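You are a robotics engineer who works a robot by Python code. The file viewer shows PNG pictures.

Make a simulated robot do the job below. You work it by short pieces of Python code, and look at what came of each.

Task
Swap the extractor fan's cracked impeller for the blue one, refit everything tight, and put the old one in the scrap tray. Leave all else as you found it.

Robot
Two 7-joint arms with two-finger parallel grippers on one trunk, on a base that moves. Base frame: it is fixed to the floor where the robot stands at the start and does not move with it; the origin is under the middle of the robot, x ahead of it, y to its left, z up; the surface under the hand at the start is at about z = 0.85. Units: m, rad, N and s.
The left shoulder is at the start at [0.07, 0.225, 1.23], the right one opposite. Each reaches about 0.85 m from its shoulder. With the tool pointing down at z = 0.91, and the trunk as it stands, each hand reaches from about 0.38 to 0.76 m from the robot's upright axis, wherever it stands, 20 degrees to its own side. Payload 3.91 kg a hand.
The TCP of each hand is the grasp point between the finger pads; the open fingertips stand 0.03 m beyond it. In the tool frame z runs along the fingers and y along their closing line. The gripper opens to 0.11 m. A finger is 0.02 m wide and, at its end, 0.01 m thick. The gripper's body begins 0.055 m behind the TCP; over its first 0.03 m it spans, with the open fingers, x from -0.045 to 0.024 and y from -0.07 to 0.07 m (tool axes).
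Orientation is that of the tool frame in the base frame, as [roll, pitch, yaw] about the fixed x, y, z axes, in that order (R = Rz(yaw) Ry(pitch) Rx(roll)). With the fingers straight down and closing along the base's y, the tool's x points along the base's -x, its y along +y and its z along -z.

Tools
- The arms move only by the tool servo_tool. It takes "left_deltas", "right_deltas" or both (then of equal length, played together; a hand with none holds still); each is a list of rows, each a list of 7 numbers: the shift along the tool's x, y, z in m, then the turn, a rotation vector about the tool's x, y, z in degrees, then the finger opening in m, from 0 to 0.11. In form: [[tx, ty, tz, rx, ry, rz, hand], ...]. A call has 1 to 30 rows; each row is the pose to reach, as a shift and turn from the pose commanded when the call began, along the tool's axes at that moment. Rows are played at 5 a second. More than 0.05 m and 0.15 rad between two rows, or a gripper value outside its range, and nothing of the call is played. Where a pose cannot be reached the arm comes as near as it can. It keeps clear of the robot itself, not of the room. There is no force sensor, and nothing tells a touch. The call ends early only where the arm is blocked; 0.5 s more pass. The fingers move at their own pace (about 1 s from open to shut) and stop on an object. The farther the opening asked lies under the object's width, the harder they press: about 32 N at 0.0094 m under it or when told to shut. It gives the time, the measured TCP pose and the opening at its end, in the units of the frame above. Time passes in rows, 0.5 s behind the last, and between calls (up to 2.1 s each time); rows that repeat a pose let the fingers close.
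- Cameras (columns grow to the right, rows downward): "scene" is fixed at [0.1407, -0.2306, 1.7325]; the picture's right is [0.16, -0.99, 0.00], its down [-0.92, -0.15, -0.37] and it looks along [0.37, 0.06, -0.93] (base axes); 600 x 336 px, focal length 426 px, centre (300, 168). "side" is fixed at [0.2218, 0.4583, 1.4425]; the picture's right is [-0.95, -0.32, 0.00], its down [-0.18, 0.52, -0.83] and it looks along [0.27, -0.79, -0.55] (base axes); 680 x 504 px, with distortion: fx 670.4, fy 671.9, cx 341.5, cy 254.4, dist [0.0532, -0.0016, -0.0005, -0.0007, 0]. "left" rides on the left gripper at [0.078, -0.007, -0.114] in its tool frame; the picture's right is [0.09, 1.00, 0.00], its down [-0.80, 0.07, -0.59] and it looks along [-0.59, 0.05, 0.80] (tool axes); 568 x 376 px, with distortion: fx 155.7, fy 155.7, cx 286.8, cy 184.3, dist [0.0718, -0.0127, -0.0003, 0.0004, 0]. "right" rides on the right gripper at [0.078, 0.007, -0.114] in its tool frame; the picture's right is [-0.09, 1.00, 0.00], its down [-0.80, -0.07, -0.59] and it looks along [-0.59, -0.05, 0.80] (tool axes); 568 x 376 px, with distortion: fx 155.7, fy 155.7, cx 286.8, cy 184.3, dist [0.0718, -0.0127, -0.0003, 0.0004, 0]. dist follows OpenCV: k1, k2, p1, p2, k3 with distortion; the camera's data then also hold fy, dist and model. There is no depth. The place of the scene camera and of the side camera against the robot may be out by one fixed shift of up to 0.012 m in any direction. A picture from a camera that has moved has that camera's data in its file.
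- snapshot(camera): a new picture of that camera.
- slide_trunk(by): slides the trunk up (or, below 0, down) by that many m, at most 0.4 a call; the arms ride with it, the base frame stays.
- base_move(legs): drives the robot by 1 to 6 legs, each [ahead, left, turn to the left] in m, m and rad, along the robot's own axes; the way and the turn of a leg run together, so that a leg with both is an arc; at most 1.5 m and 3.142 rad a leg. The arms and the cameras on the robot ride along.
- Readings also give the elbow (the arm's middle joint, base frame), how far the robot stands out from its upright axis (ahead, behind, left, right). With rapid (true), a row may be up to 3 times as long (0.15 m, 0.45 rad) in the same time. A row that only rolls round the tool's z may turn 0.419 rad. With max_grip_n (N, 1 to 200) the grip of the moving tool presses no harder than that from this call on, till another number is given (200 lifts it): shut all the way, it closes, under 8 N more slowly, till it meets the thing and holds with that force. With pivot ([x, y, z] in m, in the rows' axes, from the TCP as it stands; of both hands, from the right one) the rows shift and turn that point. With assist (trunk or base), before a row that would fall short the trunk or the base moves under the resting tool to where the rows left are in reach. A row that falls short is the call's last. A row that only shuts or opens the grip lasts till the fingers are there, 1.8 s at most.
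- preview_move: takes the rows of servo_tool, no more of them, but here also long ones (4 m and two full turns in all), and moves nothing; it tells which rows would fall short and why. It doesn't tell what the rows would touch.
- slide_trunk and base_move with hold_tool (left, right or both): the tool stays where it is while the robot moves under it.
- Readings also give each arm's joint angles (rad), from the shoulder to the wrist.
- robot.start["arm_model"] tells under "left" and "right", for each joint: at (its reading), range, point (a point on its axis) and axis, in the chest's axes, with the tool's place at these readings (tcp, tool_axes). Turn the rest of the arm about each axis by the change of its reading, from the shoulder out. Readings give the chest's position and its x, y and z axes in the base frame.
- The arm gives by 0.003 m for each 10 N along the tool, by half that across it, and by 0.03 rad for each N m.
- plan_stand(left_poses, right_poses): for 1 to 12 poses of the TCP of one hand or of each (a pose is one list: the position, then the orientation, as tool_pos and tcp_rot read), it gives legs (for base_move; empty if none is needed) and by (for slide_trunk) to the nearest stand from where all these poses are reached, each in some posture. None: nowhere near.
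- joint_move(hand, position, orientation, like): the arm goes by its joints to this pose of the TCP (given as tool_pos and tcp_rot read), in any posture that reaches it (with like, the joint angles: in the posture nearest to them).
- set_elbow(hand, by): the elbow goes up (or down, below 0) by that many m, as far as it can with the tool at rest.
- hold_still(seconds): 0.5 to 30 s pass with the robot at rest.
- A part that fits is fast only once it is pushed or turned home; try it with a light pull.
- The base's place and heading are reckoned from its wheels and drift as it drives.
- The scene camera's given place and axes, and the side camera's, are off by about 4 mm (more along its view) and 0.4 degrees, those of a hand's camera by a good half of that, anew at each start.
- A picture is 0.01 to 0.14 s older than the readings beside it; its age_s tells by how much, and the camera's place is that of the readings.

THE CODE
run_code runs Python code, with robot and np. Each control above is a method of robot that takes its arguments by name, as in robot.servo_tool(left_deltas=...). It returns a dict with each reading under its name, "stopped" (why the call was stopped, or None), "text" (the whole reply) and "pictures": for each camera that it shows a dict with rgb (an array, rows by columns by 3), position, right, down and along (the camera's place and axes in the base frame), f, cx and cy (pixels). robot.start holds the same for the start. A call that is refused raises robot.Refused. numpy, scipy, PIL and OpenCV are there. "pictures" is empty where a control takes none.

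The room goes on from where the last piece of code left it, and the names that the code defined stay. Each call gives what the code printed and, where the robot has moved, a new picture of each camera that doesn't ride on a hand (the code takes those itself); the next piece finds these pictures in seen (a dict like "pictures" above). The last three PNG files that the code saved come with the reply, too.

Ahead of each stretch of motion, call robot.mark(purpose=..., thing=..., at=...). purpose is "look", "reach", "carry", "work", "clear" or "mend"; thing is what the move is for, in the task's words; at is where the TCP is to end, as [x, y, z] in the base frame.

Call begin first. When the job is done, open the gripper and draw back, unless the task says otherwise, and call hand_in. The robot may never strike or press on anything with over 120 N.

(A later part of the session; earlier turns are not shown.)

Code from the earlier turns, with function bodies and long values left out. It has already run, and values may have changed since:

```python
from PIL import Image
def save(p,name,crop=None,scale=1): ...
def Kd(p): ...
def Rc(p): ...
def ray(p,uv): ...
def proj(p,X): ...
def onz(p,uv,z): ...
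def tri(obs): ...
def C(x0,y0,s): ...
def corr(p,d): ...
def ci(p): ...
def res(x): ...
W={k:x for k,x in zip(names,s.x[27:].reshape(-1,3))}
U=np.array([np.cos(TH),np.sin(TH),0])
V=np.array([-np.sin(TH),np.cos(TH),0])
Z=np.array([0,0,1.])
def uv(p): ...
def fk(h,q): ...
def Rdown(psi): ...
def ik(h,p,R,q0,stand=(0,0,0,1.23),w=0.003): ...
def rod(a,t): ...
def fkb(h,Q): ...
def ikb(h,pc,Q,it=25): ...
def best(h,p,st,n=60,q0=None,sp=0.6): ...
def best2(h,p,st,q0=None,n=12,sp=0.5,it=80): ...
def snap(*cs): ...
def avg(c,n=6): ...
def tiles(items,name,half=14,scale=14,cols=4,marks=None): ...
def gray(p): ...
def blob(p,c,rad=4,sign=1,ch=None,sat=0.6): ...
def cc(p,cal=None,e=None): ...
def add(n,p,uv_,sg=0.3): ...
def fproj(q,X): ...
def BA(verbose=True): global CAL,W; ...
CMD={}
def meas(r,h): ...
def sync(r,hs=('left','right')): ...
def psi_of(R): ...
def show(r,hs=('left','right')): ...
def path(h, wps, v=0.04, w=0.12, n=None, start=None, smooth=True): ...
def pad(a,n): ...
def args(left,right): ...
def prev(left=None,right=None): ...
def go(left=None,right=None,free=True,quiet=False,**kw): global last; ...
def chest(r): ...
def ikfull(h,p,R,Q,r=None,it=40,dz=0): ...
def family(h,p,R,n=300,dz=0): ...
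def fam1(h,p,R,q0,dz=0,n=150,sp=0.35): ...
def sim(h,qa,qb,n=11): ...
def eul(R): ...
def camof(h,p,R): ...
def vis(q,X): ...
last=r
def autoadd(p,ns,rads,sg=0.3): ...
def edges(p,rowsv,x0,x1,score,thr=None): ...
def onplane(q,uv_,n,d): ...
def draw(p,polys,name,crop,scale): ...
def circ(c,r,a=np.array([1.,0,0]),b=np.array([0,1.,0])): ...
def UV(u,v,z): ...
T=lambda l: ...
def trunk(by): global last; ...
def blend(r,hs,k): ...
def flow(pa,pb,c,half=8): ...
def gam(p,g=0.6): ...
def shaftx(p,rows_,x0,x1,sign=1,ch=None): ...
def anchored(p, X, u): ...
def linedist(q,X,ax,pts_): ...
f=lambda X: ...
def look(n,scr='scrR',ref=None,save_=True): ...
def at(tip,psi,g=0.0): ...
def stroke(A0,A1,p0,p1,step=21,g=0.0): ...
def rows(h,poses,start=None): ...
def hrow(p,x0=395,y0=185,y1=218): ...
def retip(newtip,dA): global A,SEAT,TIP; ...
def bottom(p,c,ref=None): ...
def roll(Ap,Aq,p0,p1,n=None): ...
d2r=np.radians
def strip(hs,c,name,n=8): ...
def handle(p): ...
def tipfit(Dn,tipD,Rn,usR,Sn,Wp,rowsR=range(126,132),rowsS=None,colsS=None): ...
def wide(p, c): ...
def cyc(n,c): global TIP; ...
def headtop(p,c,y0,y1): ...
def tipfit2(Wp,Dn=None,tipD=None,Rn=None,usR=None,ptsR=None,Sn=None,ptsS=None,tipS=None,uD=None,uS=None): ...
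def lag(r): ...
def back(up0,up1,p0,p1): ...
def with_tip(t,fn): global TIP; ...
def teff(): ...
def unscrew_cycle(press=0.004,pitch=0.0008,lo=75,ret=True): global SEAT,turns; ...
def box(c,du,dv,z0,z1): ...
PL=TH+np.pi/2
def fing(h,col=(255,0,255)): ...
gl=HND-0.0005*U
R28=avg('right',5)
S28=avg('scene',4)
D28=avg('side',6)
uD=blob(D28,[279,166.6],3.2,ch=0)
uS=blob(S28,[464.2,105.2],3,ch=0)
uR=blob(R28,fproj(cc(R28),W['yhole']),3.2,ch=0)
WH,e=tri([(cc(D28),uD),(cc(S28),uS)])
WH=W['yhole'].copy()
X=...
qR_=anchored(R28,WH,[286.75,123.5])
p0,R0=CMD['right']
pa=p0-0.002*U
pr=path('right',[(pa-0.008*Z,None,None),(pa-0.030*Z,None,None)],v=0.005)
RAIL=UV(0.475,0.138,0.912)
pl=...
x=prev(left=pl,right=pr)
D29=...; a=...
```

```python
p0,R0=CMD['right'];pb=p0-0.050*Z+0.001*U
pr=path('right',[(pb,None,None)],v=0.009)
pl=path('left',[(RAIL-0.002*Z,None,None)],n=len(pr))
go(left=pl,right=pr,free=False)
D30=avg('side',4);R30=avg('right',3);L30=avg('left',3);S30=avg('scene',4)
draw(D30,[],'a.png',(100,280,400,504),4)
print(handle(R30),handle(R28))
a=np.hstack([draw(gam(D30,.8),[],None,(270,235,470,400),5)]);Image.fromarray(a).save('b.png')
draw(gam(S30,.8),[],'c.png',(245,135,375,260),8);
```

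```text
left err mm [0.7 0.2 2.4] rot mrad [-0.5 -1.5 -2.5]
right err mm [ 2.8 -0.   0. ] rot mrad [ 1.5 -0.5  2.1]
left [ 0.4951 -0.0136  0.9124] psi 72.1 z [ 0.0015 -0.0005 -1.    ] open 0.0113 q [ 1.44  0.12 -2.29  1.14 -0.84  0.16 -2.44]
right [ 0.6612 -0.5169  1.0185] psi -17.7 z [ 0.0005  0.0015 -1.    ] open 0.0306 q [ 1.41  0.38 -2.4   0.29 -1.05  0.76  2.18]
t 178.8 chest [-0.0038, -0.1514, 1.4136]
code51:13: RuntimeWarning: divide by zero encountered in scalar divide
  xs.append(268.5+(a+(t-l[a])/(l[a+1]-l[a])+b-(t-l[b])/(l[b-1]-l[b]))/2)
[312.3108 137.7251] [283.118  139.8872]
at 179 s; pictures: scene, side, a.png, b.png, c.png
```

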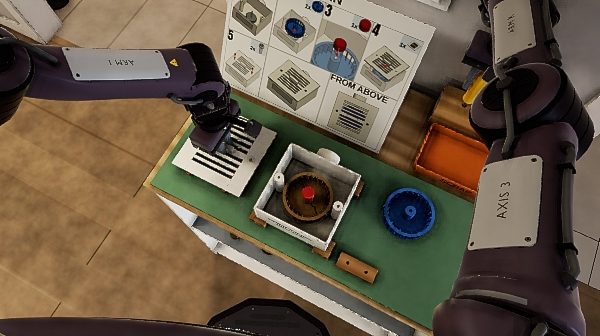

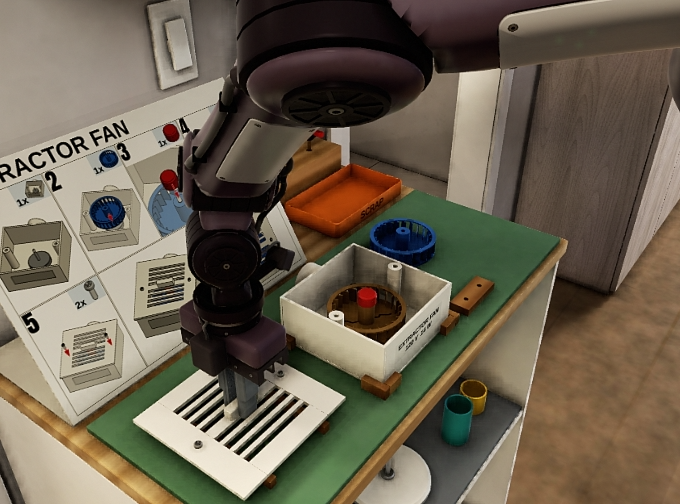

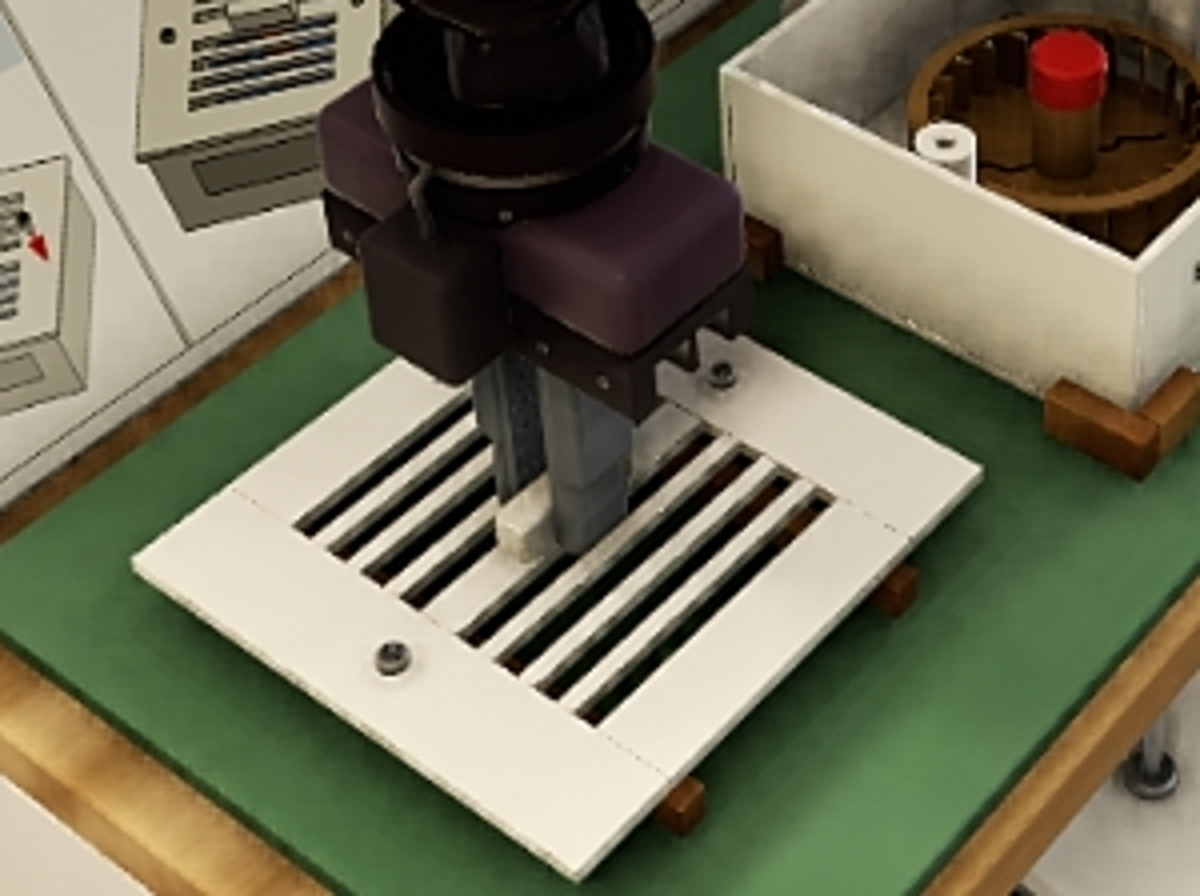

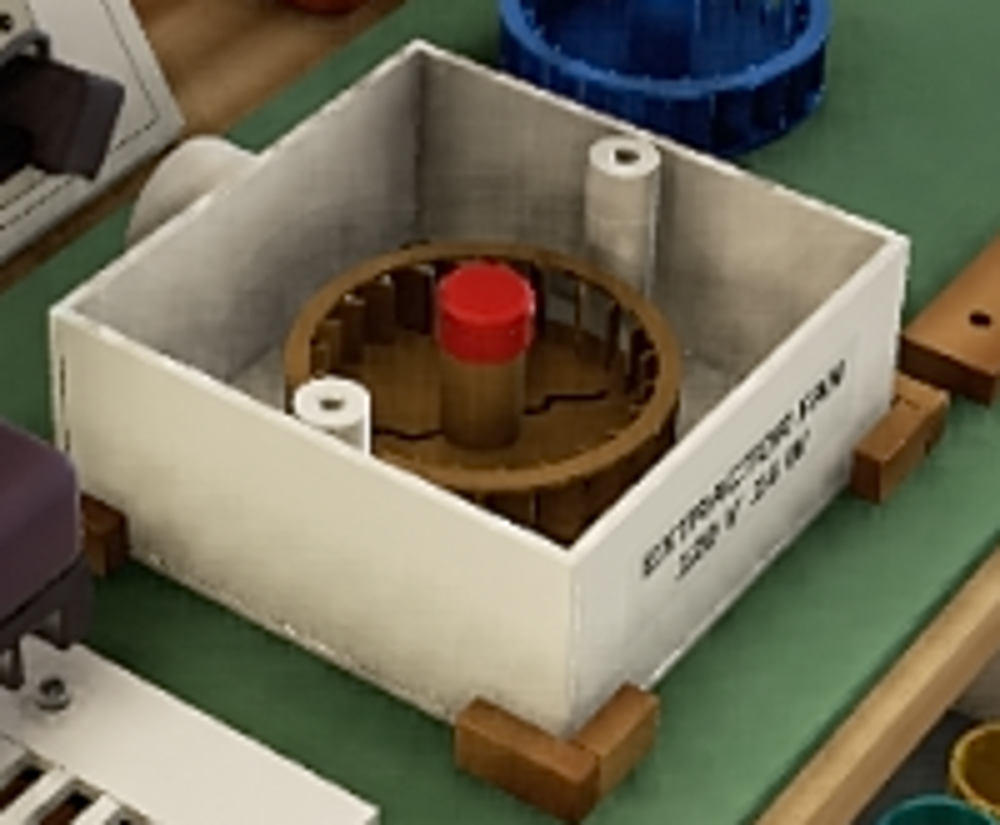

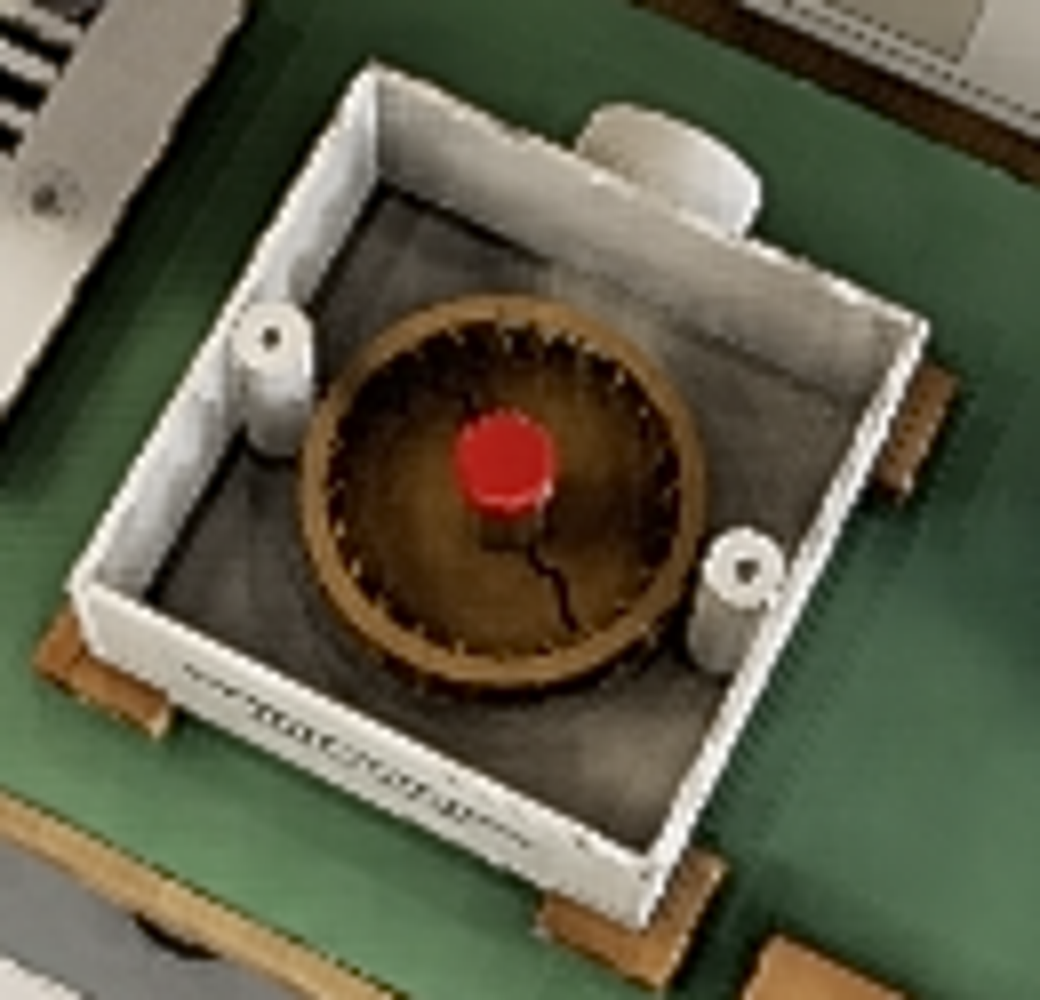

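```python
ua=blob(D29,[100+385/4,280+626/4],6.5);ub=blob(D30,[100+393/4,280+659/4],6.5)
Xa=onz(cc(D29),ua,0.9337-0.041);print(uv(Xa),ua,ub)
for dz in(0.010,0.012,0.014):print(dz,fproj(cc(D30),Xa-dz*Z))
e5=C(270,235,5);e8=C(245,135,8)
def colmask(p,fn):
    im=p.get('f32',p['rgb'].astype(np.float32));return fn(im[...,0],im[...,1],im[...,2])
for n,a,b in(('captop',e5(485,292),e8(505,457)),('bossL',blob(D30,e5(331,404),3.6),blob(S30,e8(270,338),2.8)),('bossR',blob(D30,e5(627,157),3.4),blob(S30,e8(746,569),2.8)),('rim',e5(485,365),e8(502,490)),('hBL',e5(52,308),e8(372,60)),('hBR',e5(418,38),e8(928,322)),('hFR',e5(910,240),e8(655,878)),('hFL',e5(572,563),e8(70,585))):
    X,e=tri([(cc(D30),a),(cc(S30),b)]);W[n]=X;print(n,X,uv(X),e)
c=W['captop']
pol=[(circ(c,0.0115),(0,255,0)),(circ(c-0.014*Z,0.0115),(0,255,0)),(circ(np.r_[c[:2],0.899],0.05),(0,255,255)),(circ(np.r_[c[:2],0.876],0.0095),(0,255,255))]
draw(gam(D30,.7),pol,'a.png',(320,275,415,350),12);
b=W['bluehub']
pol=[(circ(b,0.0095),(0,255,0)),(circ(np.r_[b[:2],0.882],0.05),(0,255,255)),(circ(np.r_[b[:2],0.859],0.0095),(0,255,255)),(circ(np.r_[b[:2],0.855],0.05),(0,255,255))]
draw(gam(D30,.6),pol,'b.png',(360,205,445,275),12);
draw(R30,[],'c.png',(245,110,325,215),8);
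```

```text
[0.4776 0.2054 0.8927] [196.3351 436.6454] [198.2561 444.8019]
0.01 [197.4032 443.1264]
0.012 [197.6147 444.4111]
0.014 [197.8256 445.6921]
captop [ 0.4102 -0.2112  0.9209] [ 0.4552 -0.0757  0.9209] [-0.1 -0.  -0.   0.1]
bossL [ 0.4304 -0.1481  0.9263] [ 0.455  -0.0095  0.9263] [ 0.   0.   0.  -0.1]
bossR [ 0.3894 -0.2746  0.9266] [ 0.4547 -0.1424  0.9266] [ 0.   0.   0.  -0.1]
rim [ 0.4095 -0.2111  0.897 ] [ 0.4545 -0.0758  0.897 ] [ 0.  0.  0. -0.]
hBL [ 0.5101 -0.1603  0.9276] [0.5347 0.0033 0.9276] [-0.  -0.  -0.   0.1]
hBR [ 0.4611 -0.3114  0.9276] [ 0.5342 -0.1556  0.9276] [-0.1 -0.  -0.   0.1]
hFR [ 0.3097 -0.2628  0.926 ] [ 0.3752 -0.1556  0.926 ] [-0.3 -0.1 -0.1  0.4]
hFL [ 0.3586 -0.1111  0.9268] [0.3754 0.0038 0.9268] [ 0.1  0.   0.  -0.1]
at 179 s; pictures: a.png, b.png, c.png
```

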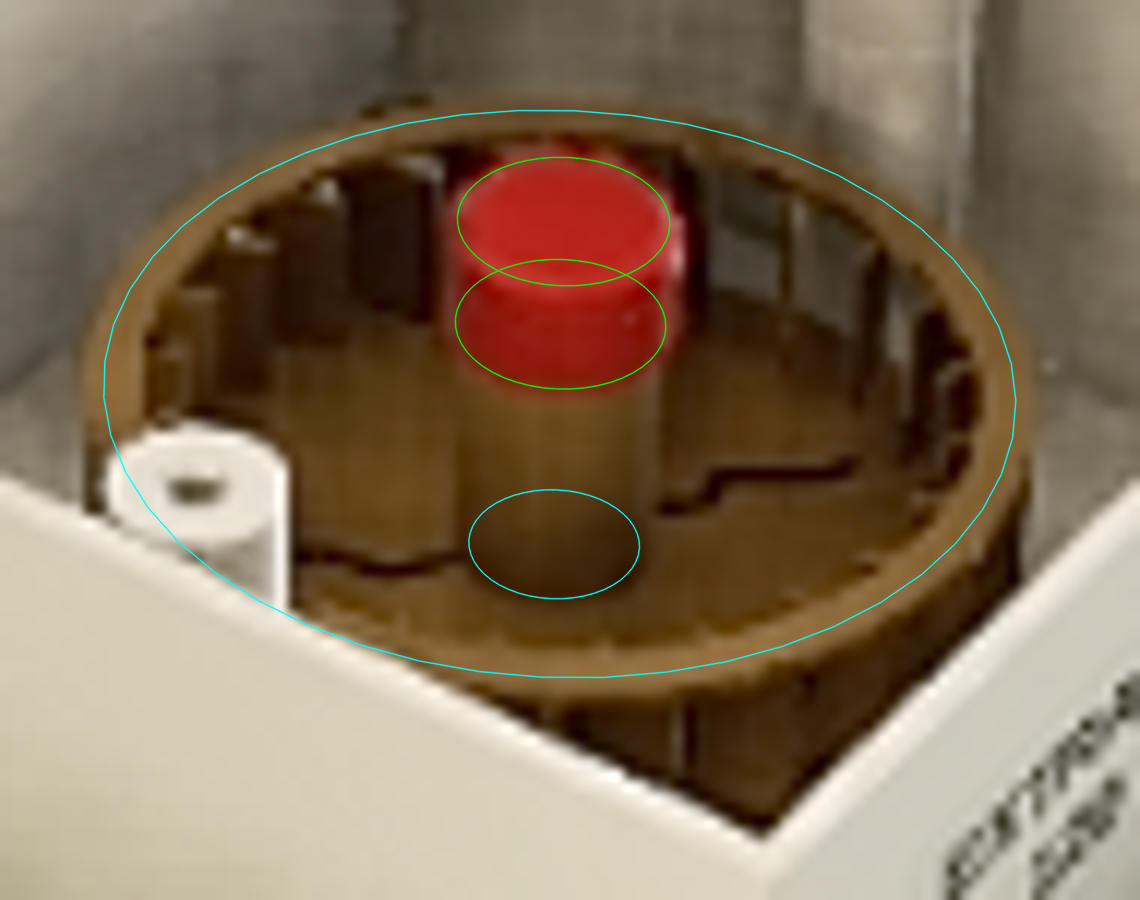

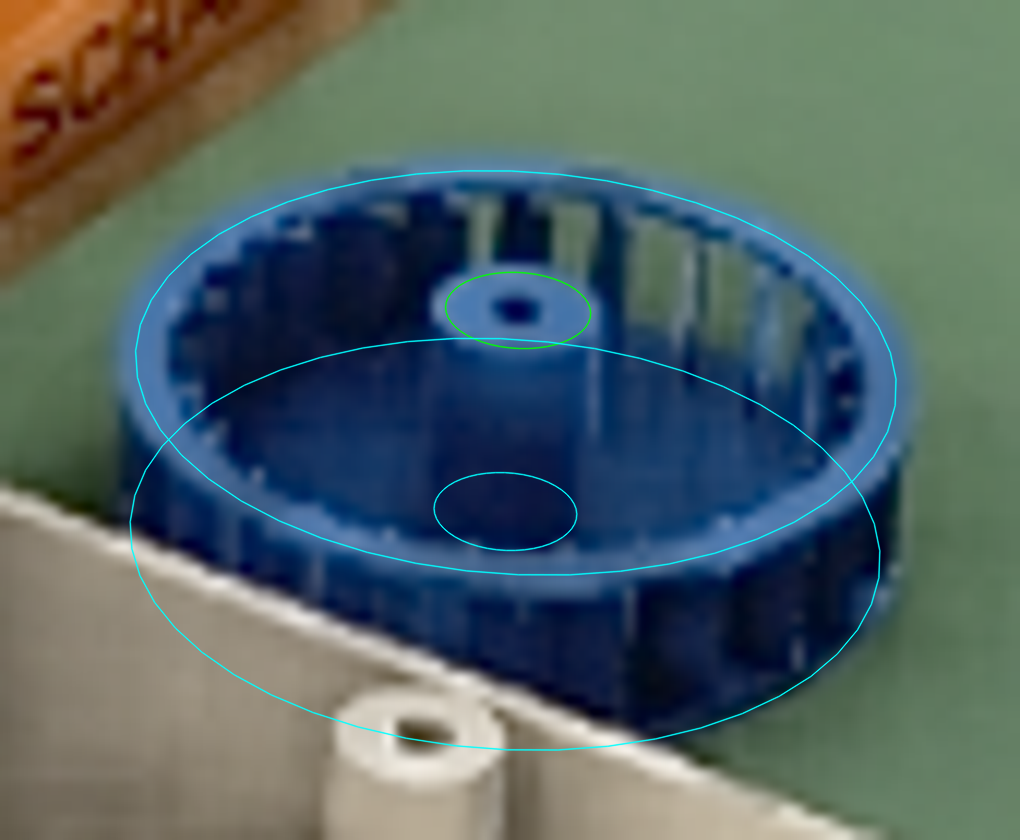

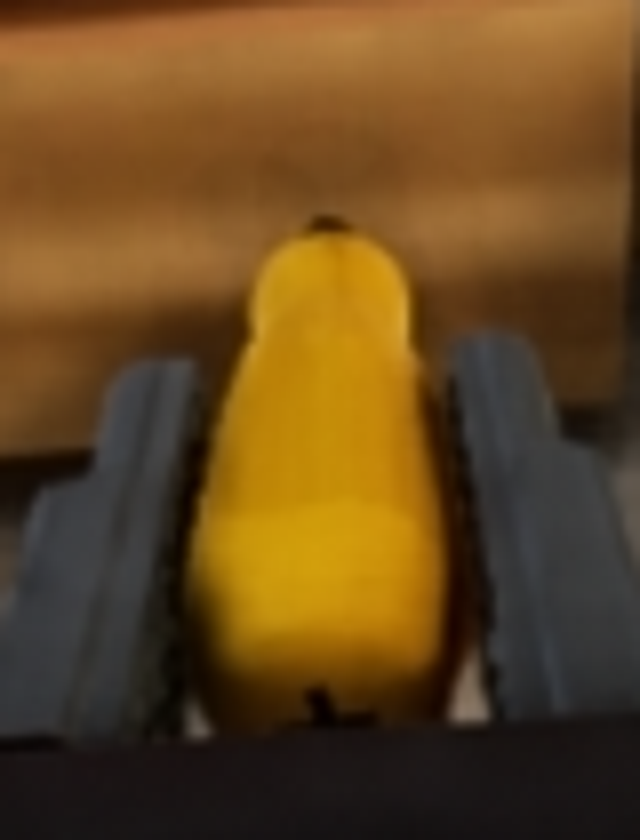

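```python
pL,RL=CMD['left'];pR,RR=CMD['right']
robot.mark(purpose='clear',thing='grille on the rails and screwdriver in its rack',at=[float(a) for a in pL])
go(left=[(pL-0.002*Z,RL,0.0),(pL-0.002*Z,RL,0.0),(pL-0.0015*Z,RL,0.028),(pL-0.0015*Z,RL,0.028),(pL-0.0015*Z,RL,0.028)],right=[(pR-0.0015*Z,RR,0.0),(pR-0.0015*Z,RR,0.0)]+[(pR-0.001*Z,RR,0.046)]*3,free=False)
LIDREST=(CMD['left'],meas(last,'left'));YREST=(CMD['right'],meas(last,'right'))
D31=avg('side',4);L31=avg('left',4)
print('lid shift',blob(D31,ub,6.5)-ub)
CAP=np.r_[W['captop'][:2],0.938]
pl=path('left',[(pL+0.05*Z,None,0.03),(pL+0.085*Z-0.04*V,None,0.04),(CAP+0.06*Z+0.04*V,None,0.042),(CAP+0.035*Z,None,0.042)],v=0.028)
pr=path('right',[(pR+0.068*Z,None,0.048),(pR+0.08*Z-0.04*U,None,0.048),([0.47,-0.45,1.09],None,0.045)],v=0.022)
print(len(pl),len(pr));x=prev(left=pl,right=pr)
if 'every row' in x['text'] and last['left_opening']>0.02 and last['right_opening']>0.04:
    robot.mark(purpose='reach',thing='red cap on the impeller',at=[float(a) for a in CAP])
    go(left=pl,right=pr,free=False)
    L32=avg('left',5);D32=avg('side',4);S32=avg('scene',3)
    pol=[(circ(W['captop'],0.012),(0,255,0))]+fing('left')+[([W['bossR']],(255,0,0))]
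    draw(gam(L32,1),pol,'a.png',(200,60,380,220),6);draw(D32,pol,'b.png',(300,200,440,350),6)
```

```text
left err mm [ 2.  -1.7  2.7] rot mrad [-1.1 -3.4 -2.5]
right err mm [ 4.7  0.5 -1.6] rot mrad [0.4 3.  1.1]
left [ 0.4964 -0.0155  0.9112] psi 72.1 z [ 0.0034 -0.0011 -1.    ] open 0.0279 q [ 1.44  0.12 -2.29  1.14 -0.84  0.16 -2.44]
right [ 0.6631 -0.5164  1.0159] psi -17.7 z [-0.003   0.0003 -1.    ] open 0.0455 q [ 1.41  0.37 -2.42  0.28 -1.03  0.78  2.2 ]
t 180.4 chest [-0.0039, -0.1516, 1.4136]
lid shift [-2.5325 -2.2799]
12 14
every row is in reach
left err mm [ 1.4 -0.6  1.3] rot mrad [-0.2 -3.7 -2.5]
right err mm [ 2.   1.4 -0.1] rot mrad [-1.3 -5.9  1.1]
left [ 0.4116 -0.2118  0.9743] psi 72.1 z [ 0.0037 -0.0002 -1.    ] open 0.0413 q [ 1.49 -0.22 -2.1   1.25 -1.06  0.08 -2.05]
right [ 0.472  -0.4486  1.0899] psi -17.7 z [ 0.0059 -0.0013 -1.    ] open 0.0455 q [ 1.74  1.16 -1.97  1.81 -1.32  0.    2.63]
t 184.4 chest [-0.0051, -0.1539, 1.4108]
at 184 s; pictures: scene, side, a.png, b.png
```

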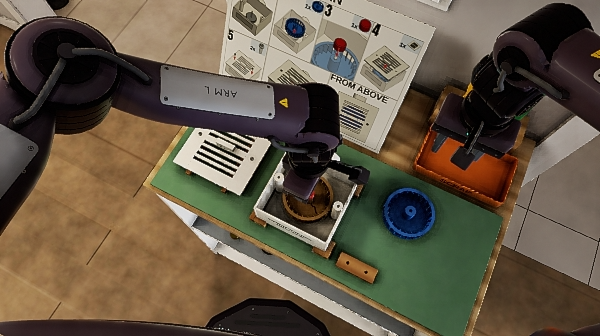

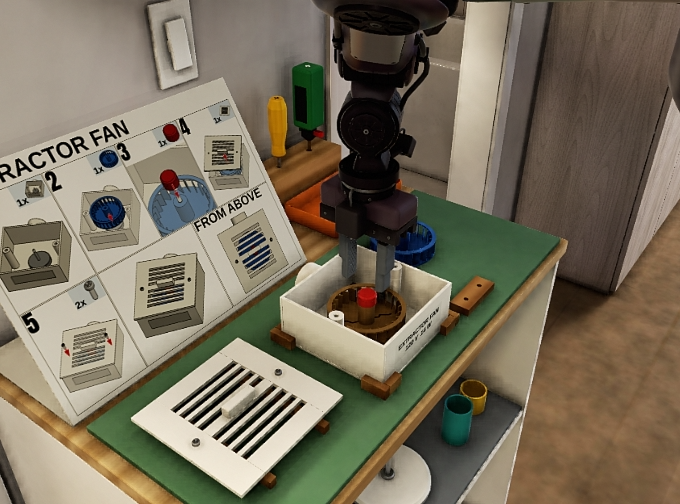

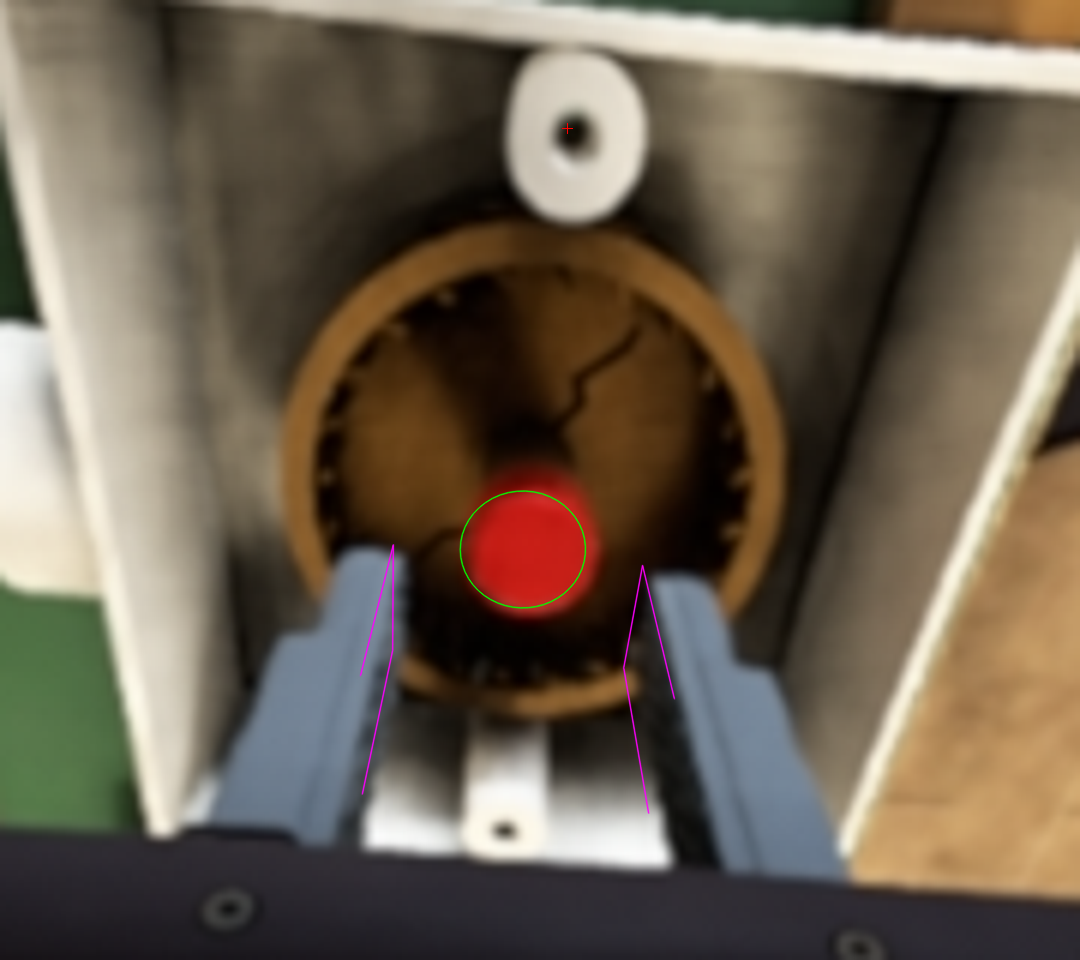

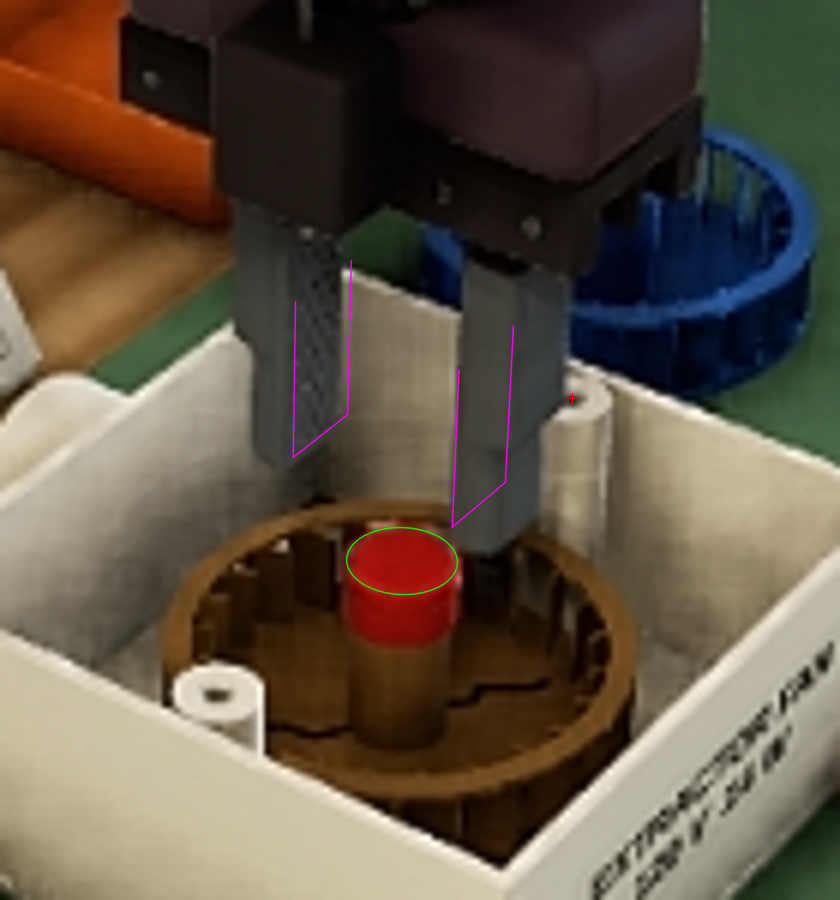

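```python
a=np.hstack([draw(gam(p,1),[],None,(120,330,360,504),3.4) for p in(D30,D32)]);Image.fromarray(a).save('a.png')
Image.fromarray(np.hstack([draw(gam(p,1),[],None,c,14) for c in((186,432,210,456),(268,361,292,385)) for p in(D30,D32)])).save('b.png')
for n,c in dict(BL=(137,420),FL=(244,494),FR=(341,398),rail1=(272,482),rail2=(326,428)).items():print(n,flow(D30,D31,c,6),flow(D31,D32,c,6))
draw(S32,[],'c.png',(160,110,290,205),9);
```

```text
BL (array([-2.22, -2.04], dtype=float32), 0.991) (array([0.28, 0.15], dtype=float32), 0.994)
FL (array([-2.98, -2.7 ], dtype=float32), 0.991) (array([0.43, 0.15], dtype=float32), 0.995)
FR (array([-2.87, -1.88], dtype=float32), 0.993) (array([0.23, 0.  ], dtype=float32), 0.992)
rail1 (array([-0.16,  0.23], dtype=float32), 0.562) (array([0.02, 0.02], dtype=float32), 0.997)
rail2 (array([0.84, 0.2 ], dtype=float32), 0.427) (array([-0.02,  0.01], dtype=float32), 0.995)
at 184 s; pictures: a.png, b.png, c.png
```

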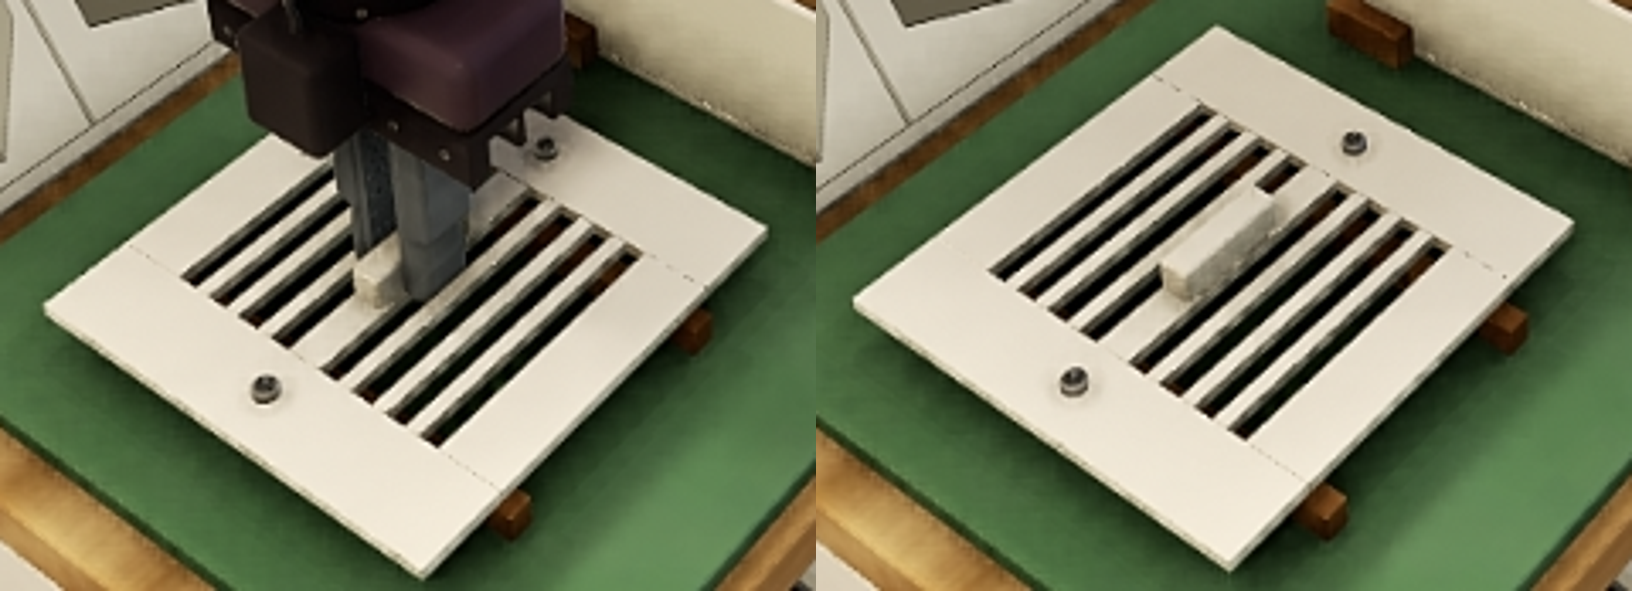

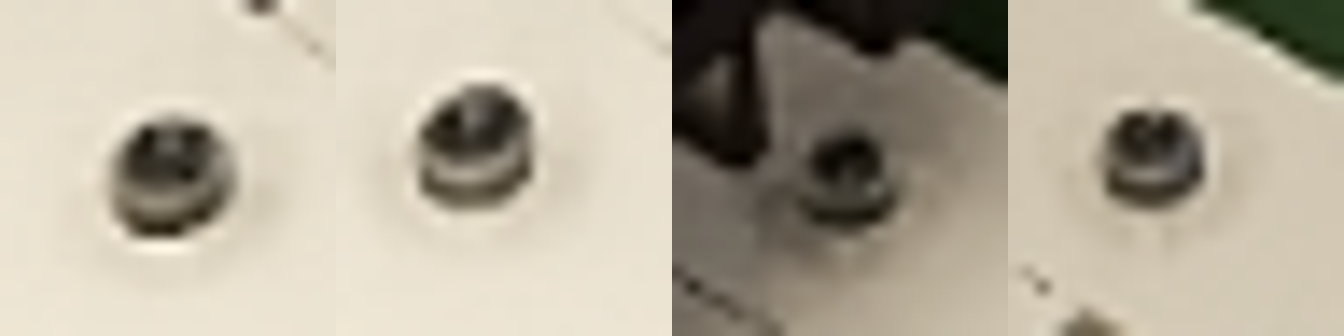

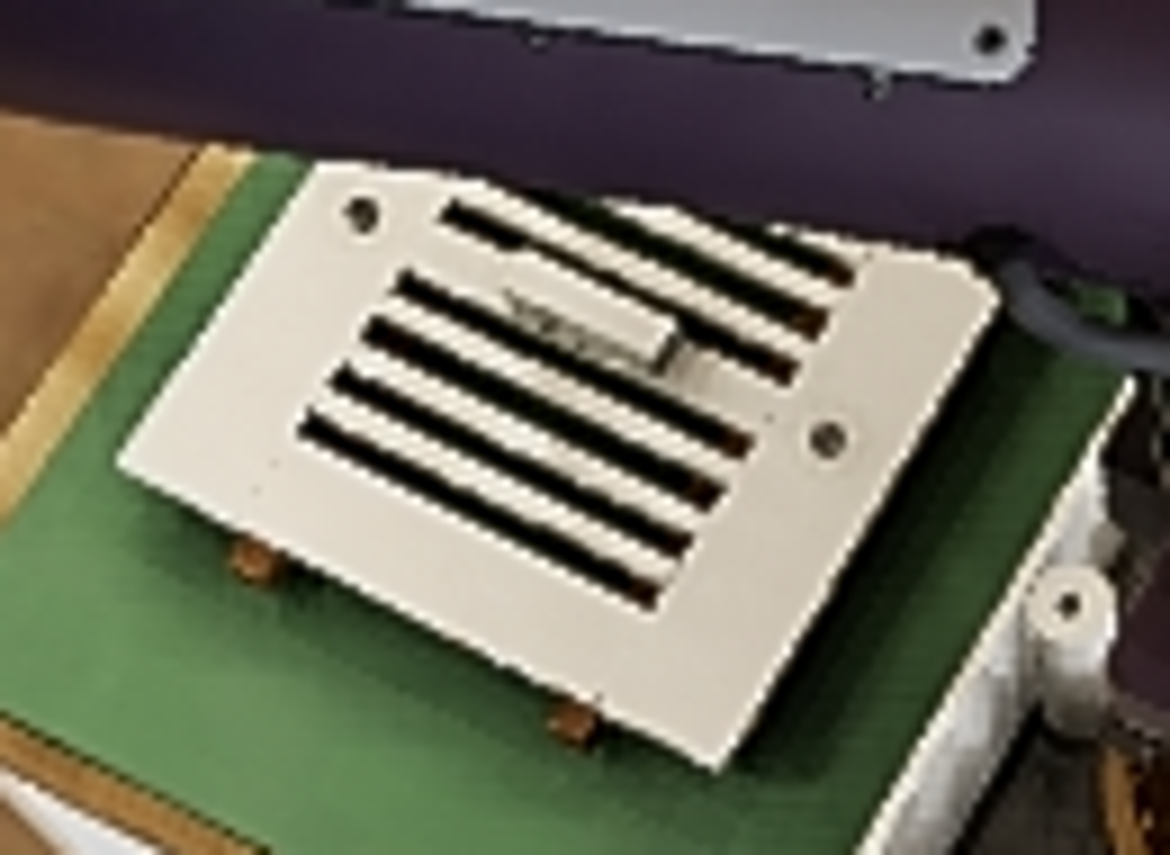

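```python
blend(last,['left','right'],0.8)
RL=Rdown(PL);gc=np.r_[W['captop'][:2],0.937]
go(left=path('left',[(gc+0.02*Z,RL,0.038),(gc,None,0.034)],v=0.013),free=False)
D33=avg('side',3)
go(left=[(gc,RL,0.0)],free=False)
D34=avg('side',4);L34=avg('left',4);CAPGRASP=(CMD['left'],meas(last,'left'))
robot.mark(purpose='work',thing='pull the red cap off the shaft',at=[float(a) for a in gc+0.03*Z])
go(left=[(gc+dz*Z,RL,0.0) for dz in(0.0003,0.0015,0.0035,0.0055,0.007)],free=False)
D35=avg('side',4);L35=avg('left',4)
for n,c in dict(hFL=(384,372),text=(420,340),rim=(368,333),boss=(336,316)).items():print(n,flow(D32,D34,c,6),flow(D34,D35,c,6))
Image.fromarray(np.hstack([draw(gam(p,.8),[],None,(335,255,400,340),8) for p in(D33,D34,D35)])).save('a.png')
Image.fromarray(np.hstack([draw(gam(p,.8),[],None,(245,120,330,210),8) for p in(L34,L35)])).save('b.png')
```

```text
left err mm [ 1.7 -0.3 -0.2] rot mrad [ 3.7  1.5 -1.5]
left [ 0.4119 -0.2115  0.9368] psi 72.1 z [-0.0015  0.0037 -1.    ] open 0.0344 q [ 1.38 -0.26 -2.14  1.13 -1.02  0.04 -2.12]
t 186.4 chest [-0.0046, -0.153, 1.4146]
left err mm [-0.3  1.  -0.7] rot mrad [-0.8  4.  -1.5]
left [ 0.4099 -0.2102  0.9363] psi 72.1 z [-0.004  -0.0008 -1.    ] open 0.024 q [ 1.38 -0.25 -2.14  1.13 -1.02  0.04 -2.12]
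t 187.2 chest [-0.0059, -0.1535, 1.4147]
left err mm [1.3 1.4 1. ] rot mrad [ 1.7  5.3 -3.5]
left [ 0.4115 -0.2098  0.945 ] psi 72.0 z [-0.0053  0.0017 -1.    ] open 0.024 q [ 1.4  -0.24 -2.12  1.16 -1.03  0.04 -2.11]
t 188.8 chest [-0.004, -0.1532, 1.4152]
hFL (array([-0.06, -0.04], dtype=float32), 0.989) (array([ 0.03, -0.23], dtype=float32), 0.976)
text (array([-0.03, -0.1 ], dtype=float32), 0.989) (array([ 0.77, -0.75], dtype=float32), 0.537)
rim (array([-0.1 , -0.08], dtype=float32), 0.998) (array([ 1.21, -5.3 ], dtype=float32), 0.98)
boss (array([-0.12, -0.04], dtype=float32), 0.986) None
at 189 s; pictures: scene, side, a.png, b.png
```

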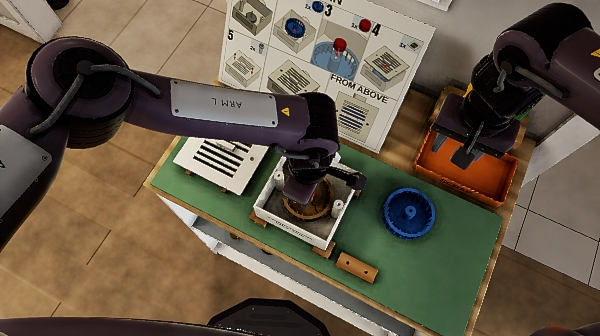

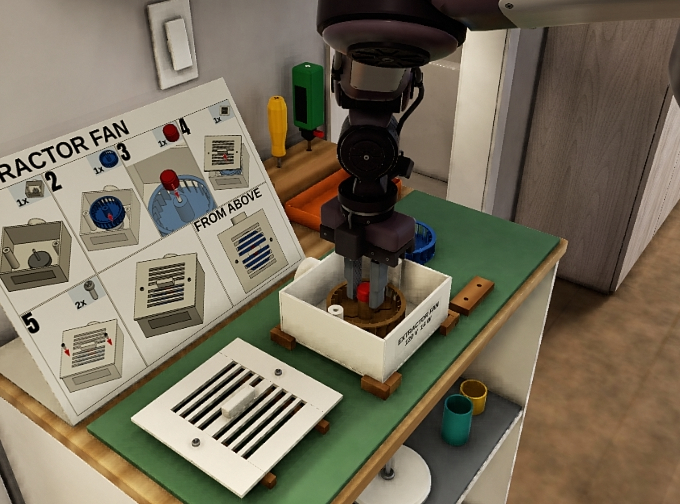

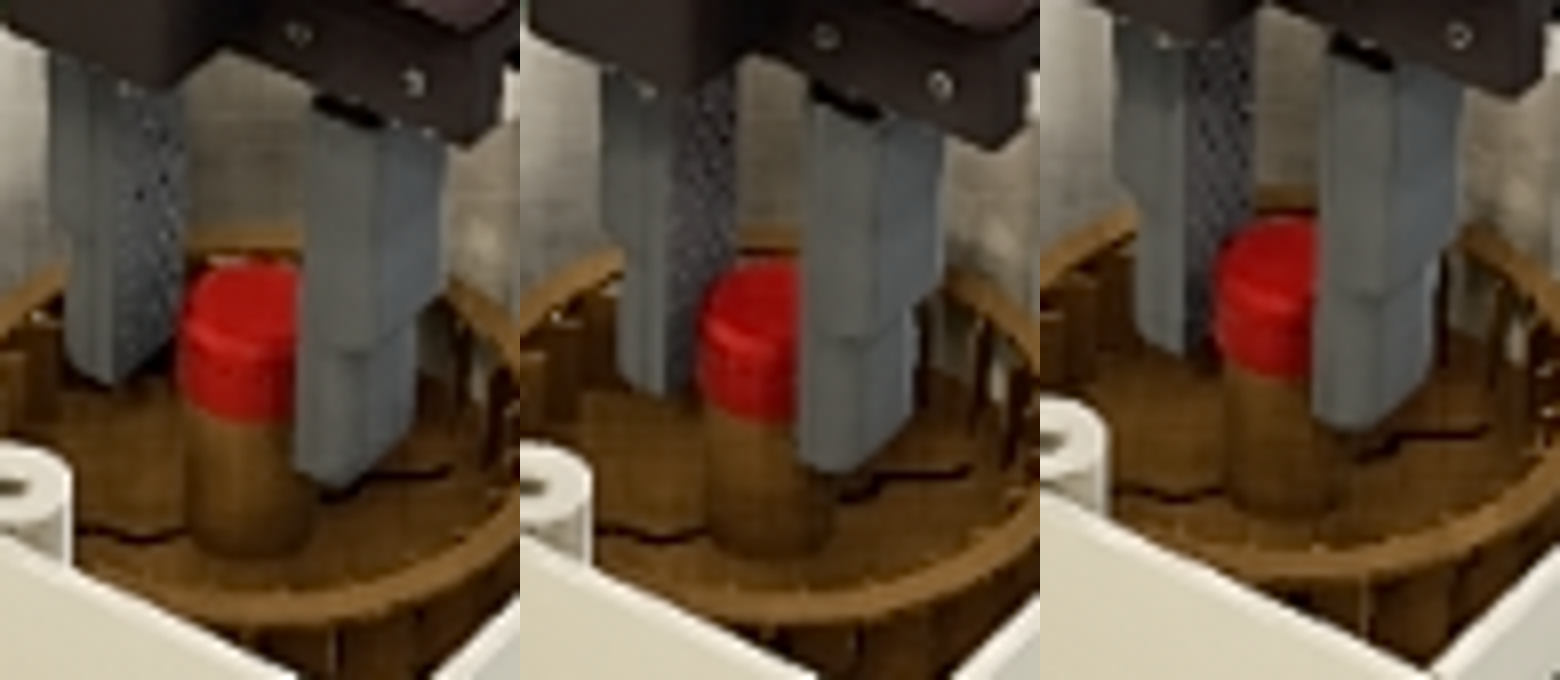

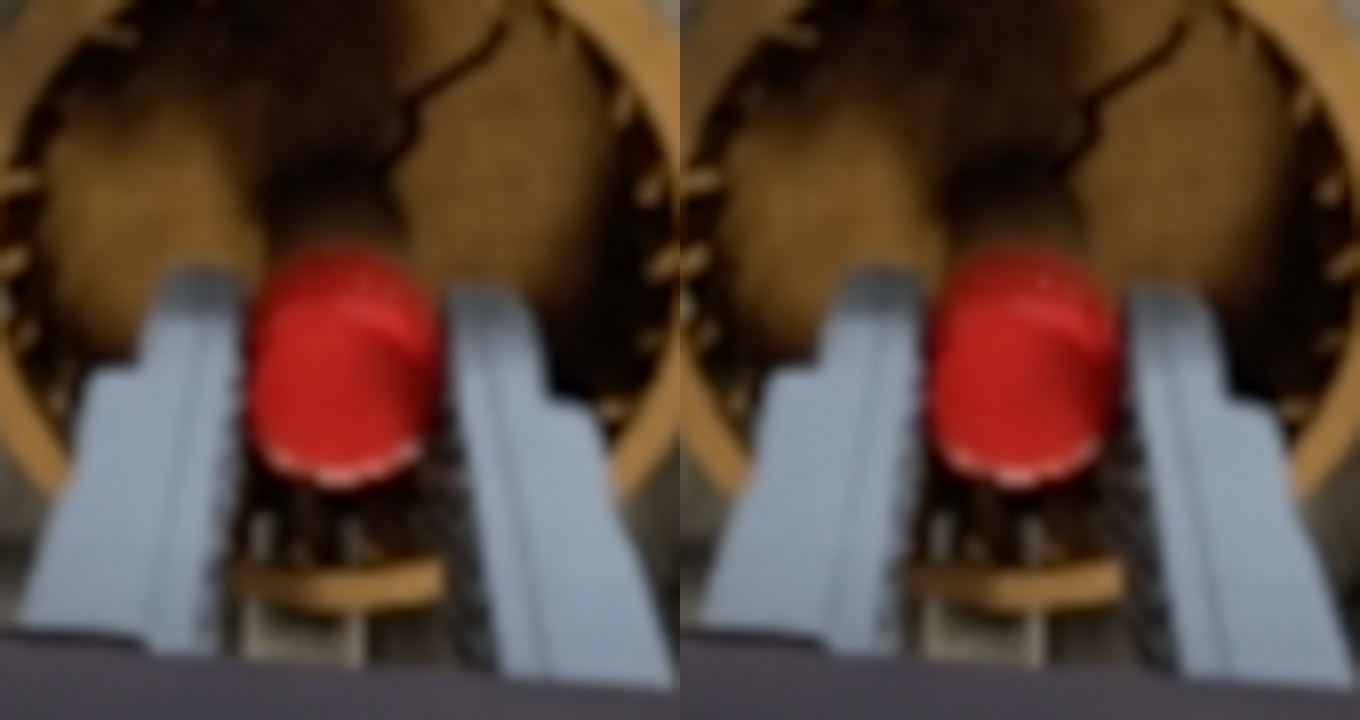

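```python
robot.mark(purpose='work',thing='set the housing down and unscrew the red cap',at=[float(a) for a in gc])
go(left=[(gc+dz*Z,RL,0.0) for dz in(0.005,0.002,0.0,-0.001)],free=False)
D36=avg('side',4)
for n,c in dict(text=(420,340),rim=(368,333),boss=(336,316),hBL=(283,297),hFR=(449,284)).items():print(n,flow(D32,D36,c,6))
PSL=PL
go(left=[(gc-0.0005*Z,Rdown(PSL+d2r(a)),0.0) for a in(4,10,18,26,34,40)],free=False);PSL+=d2r(40)
D37=avg('side',4);L37=avg('left',4)
for n,c in dict(text=(420,340),rim=(368,333),boss=(336,316),hBL=(283,297),hFR=(449,284)).items():print(n,flow(D32,D37,c,6))
Image.fromarray(np.hstack([draw(gam(p,.7),[],None,(322,255,412,345),8) for p in(D36,D37)])).save('a.png')
Image.fromarray(np.hstack([draw(gam(p,.8),[],None,(235,100,340,210),7) for p in(L34,L37)])).save('b.png')
print(last['text'])
```

```text
left err mm [0.6 1.4 0.3] rot mrad [-0.8  4.  -1.5]
left [ 0.4108 -0.2098  0.9363] psi 72.1 z [-0.004  -0.0008 -1.    ] open 0.024 q [ 1.38 -0.25 -2.14  1.14 -1.02  0.04 -2.12]
t 189.9 chest [-0.0044, -0.1532, 1.4152]
text (array([-0.48, -0.57], dtype=float32), 0.92)
rim (array([-1.04, -0.74], dtype=float32), 0.986)
boss (array([-0.68, -0.53], dtype=float32), 0.952)
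hBL (array([-0.56, -0.37], dtype=float32), 0.981)
hFR (array([-0.6 , -0.41], dtype=float32), 0.977)
left err mm [-0.3  0.5  1. ] rot mrad [-0.8  4.6 -0.7]
left [ 0.4099 -0.2107  0.9375] psi 112.2 z [-0.0046 -0.0008 -1.    ] open 0.024 q [ 1.29 -0.2  -1.99  1.1  -1.13 -0.09 -1.53]
t 191.4 chest [-0.005, -0.1542, 1.4142]
text (array([-0.56, -0.58], dtype=float32), 0.927)
rim (array([-0.55, -0.45], dtype=float32), 0.981)
boss (array([-0.81, -0.43], dtype=float32), 0.95)
hBL (array([-0.77, -0.14], dtype=float32), 0.992)
hFR (array([-0.77, -0.47], dtype=float32), 0.978)
time_s: 191.4
left_tool_pos: [0.4099, -0.2107, 0.9375]
left_tcp_rot: [3.137, 0.001, -1.184]
left_opening: 0.024
left_joint angles: [1.286, -0.201, -1.986, 1.101, -1.131, -0.091, -1.527]
left_elbow: [0.3156, 0.0353, 1.327]
right_tool_pos: [0.4718, -0.4486, 1.0899]
right_tcp_rot: [3.141, 0.006, 2.832]
right_opening: 0.0455
right_joint angles: [1.738, 1.161, -1.974, 1.808, -1.309, -0.003, 2.627]
right_elbow: [0.2484, -0.6156, 1.4323]
left joints allow a turn about the tool's z of: [1.745, -5.061]
trunk travel left (down, up): [-0.908, 0.032]
robot x, y, heading: [-0.0106, -0.1522, 0.109]
stands out: [0.498, 0.265, 0.287, 0.569]
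chest position: [-0.005, -0.1542, 1.4142]
chest axes: [[0.9938, 0.1112, -0.0041], [-0.1112, 0.9938, 0.0024], [0.0043, -0.0019, 1.0]]
at 191 s; pictures: scene, side, a.png, b.png
```

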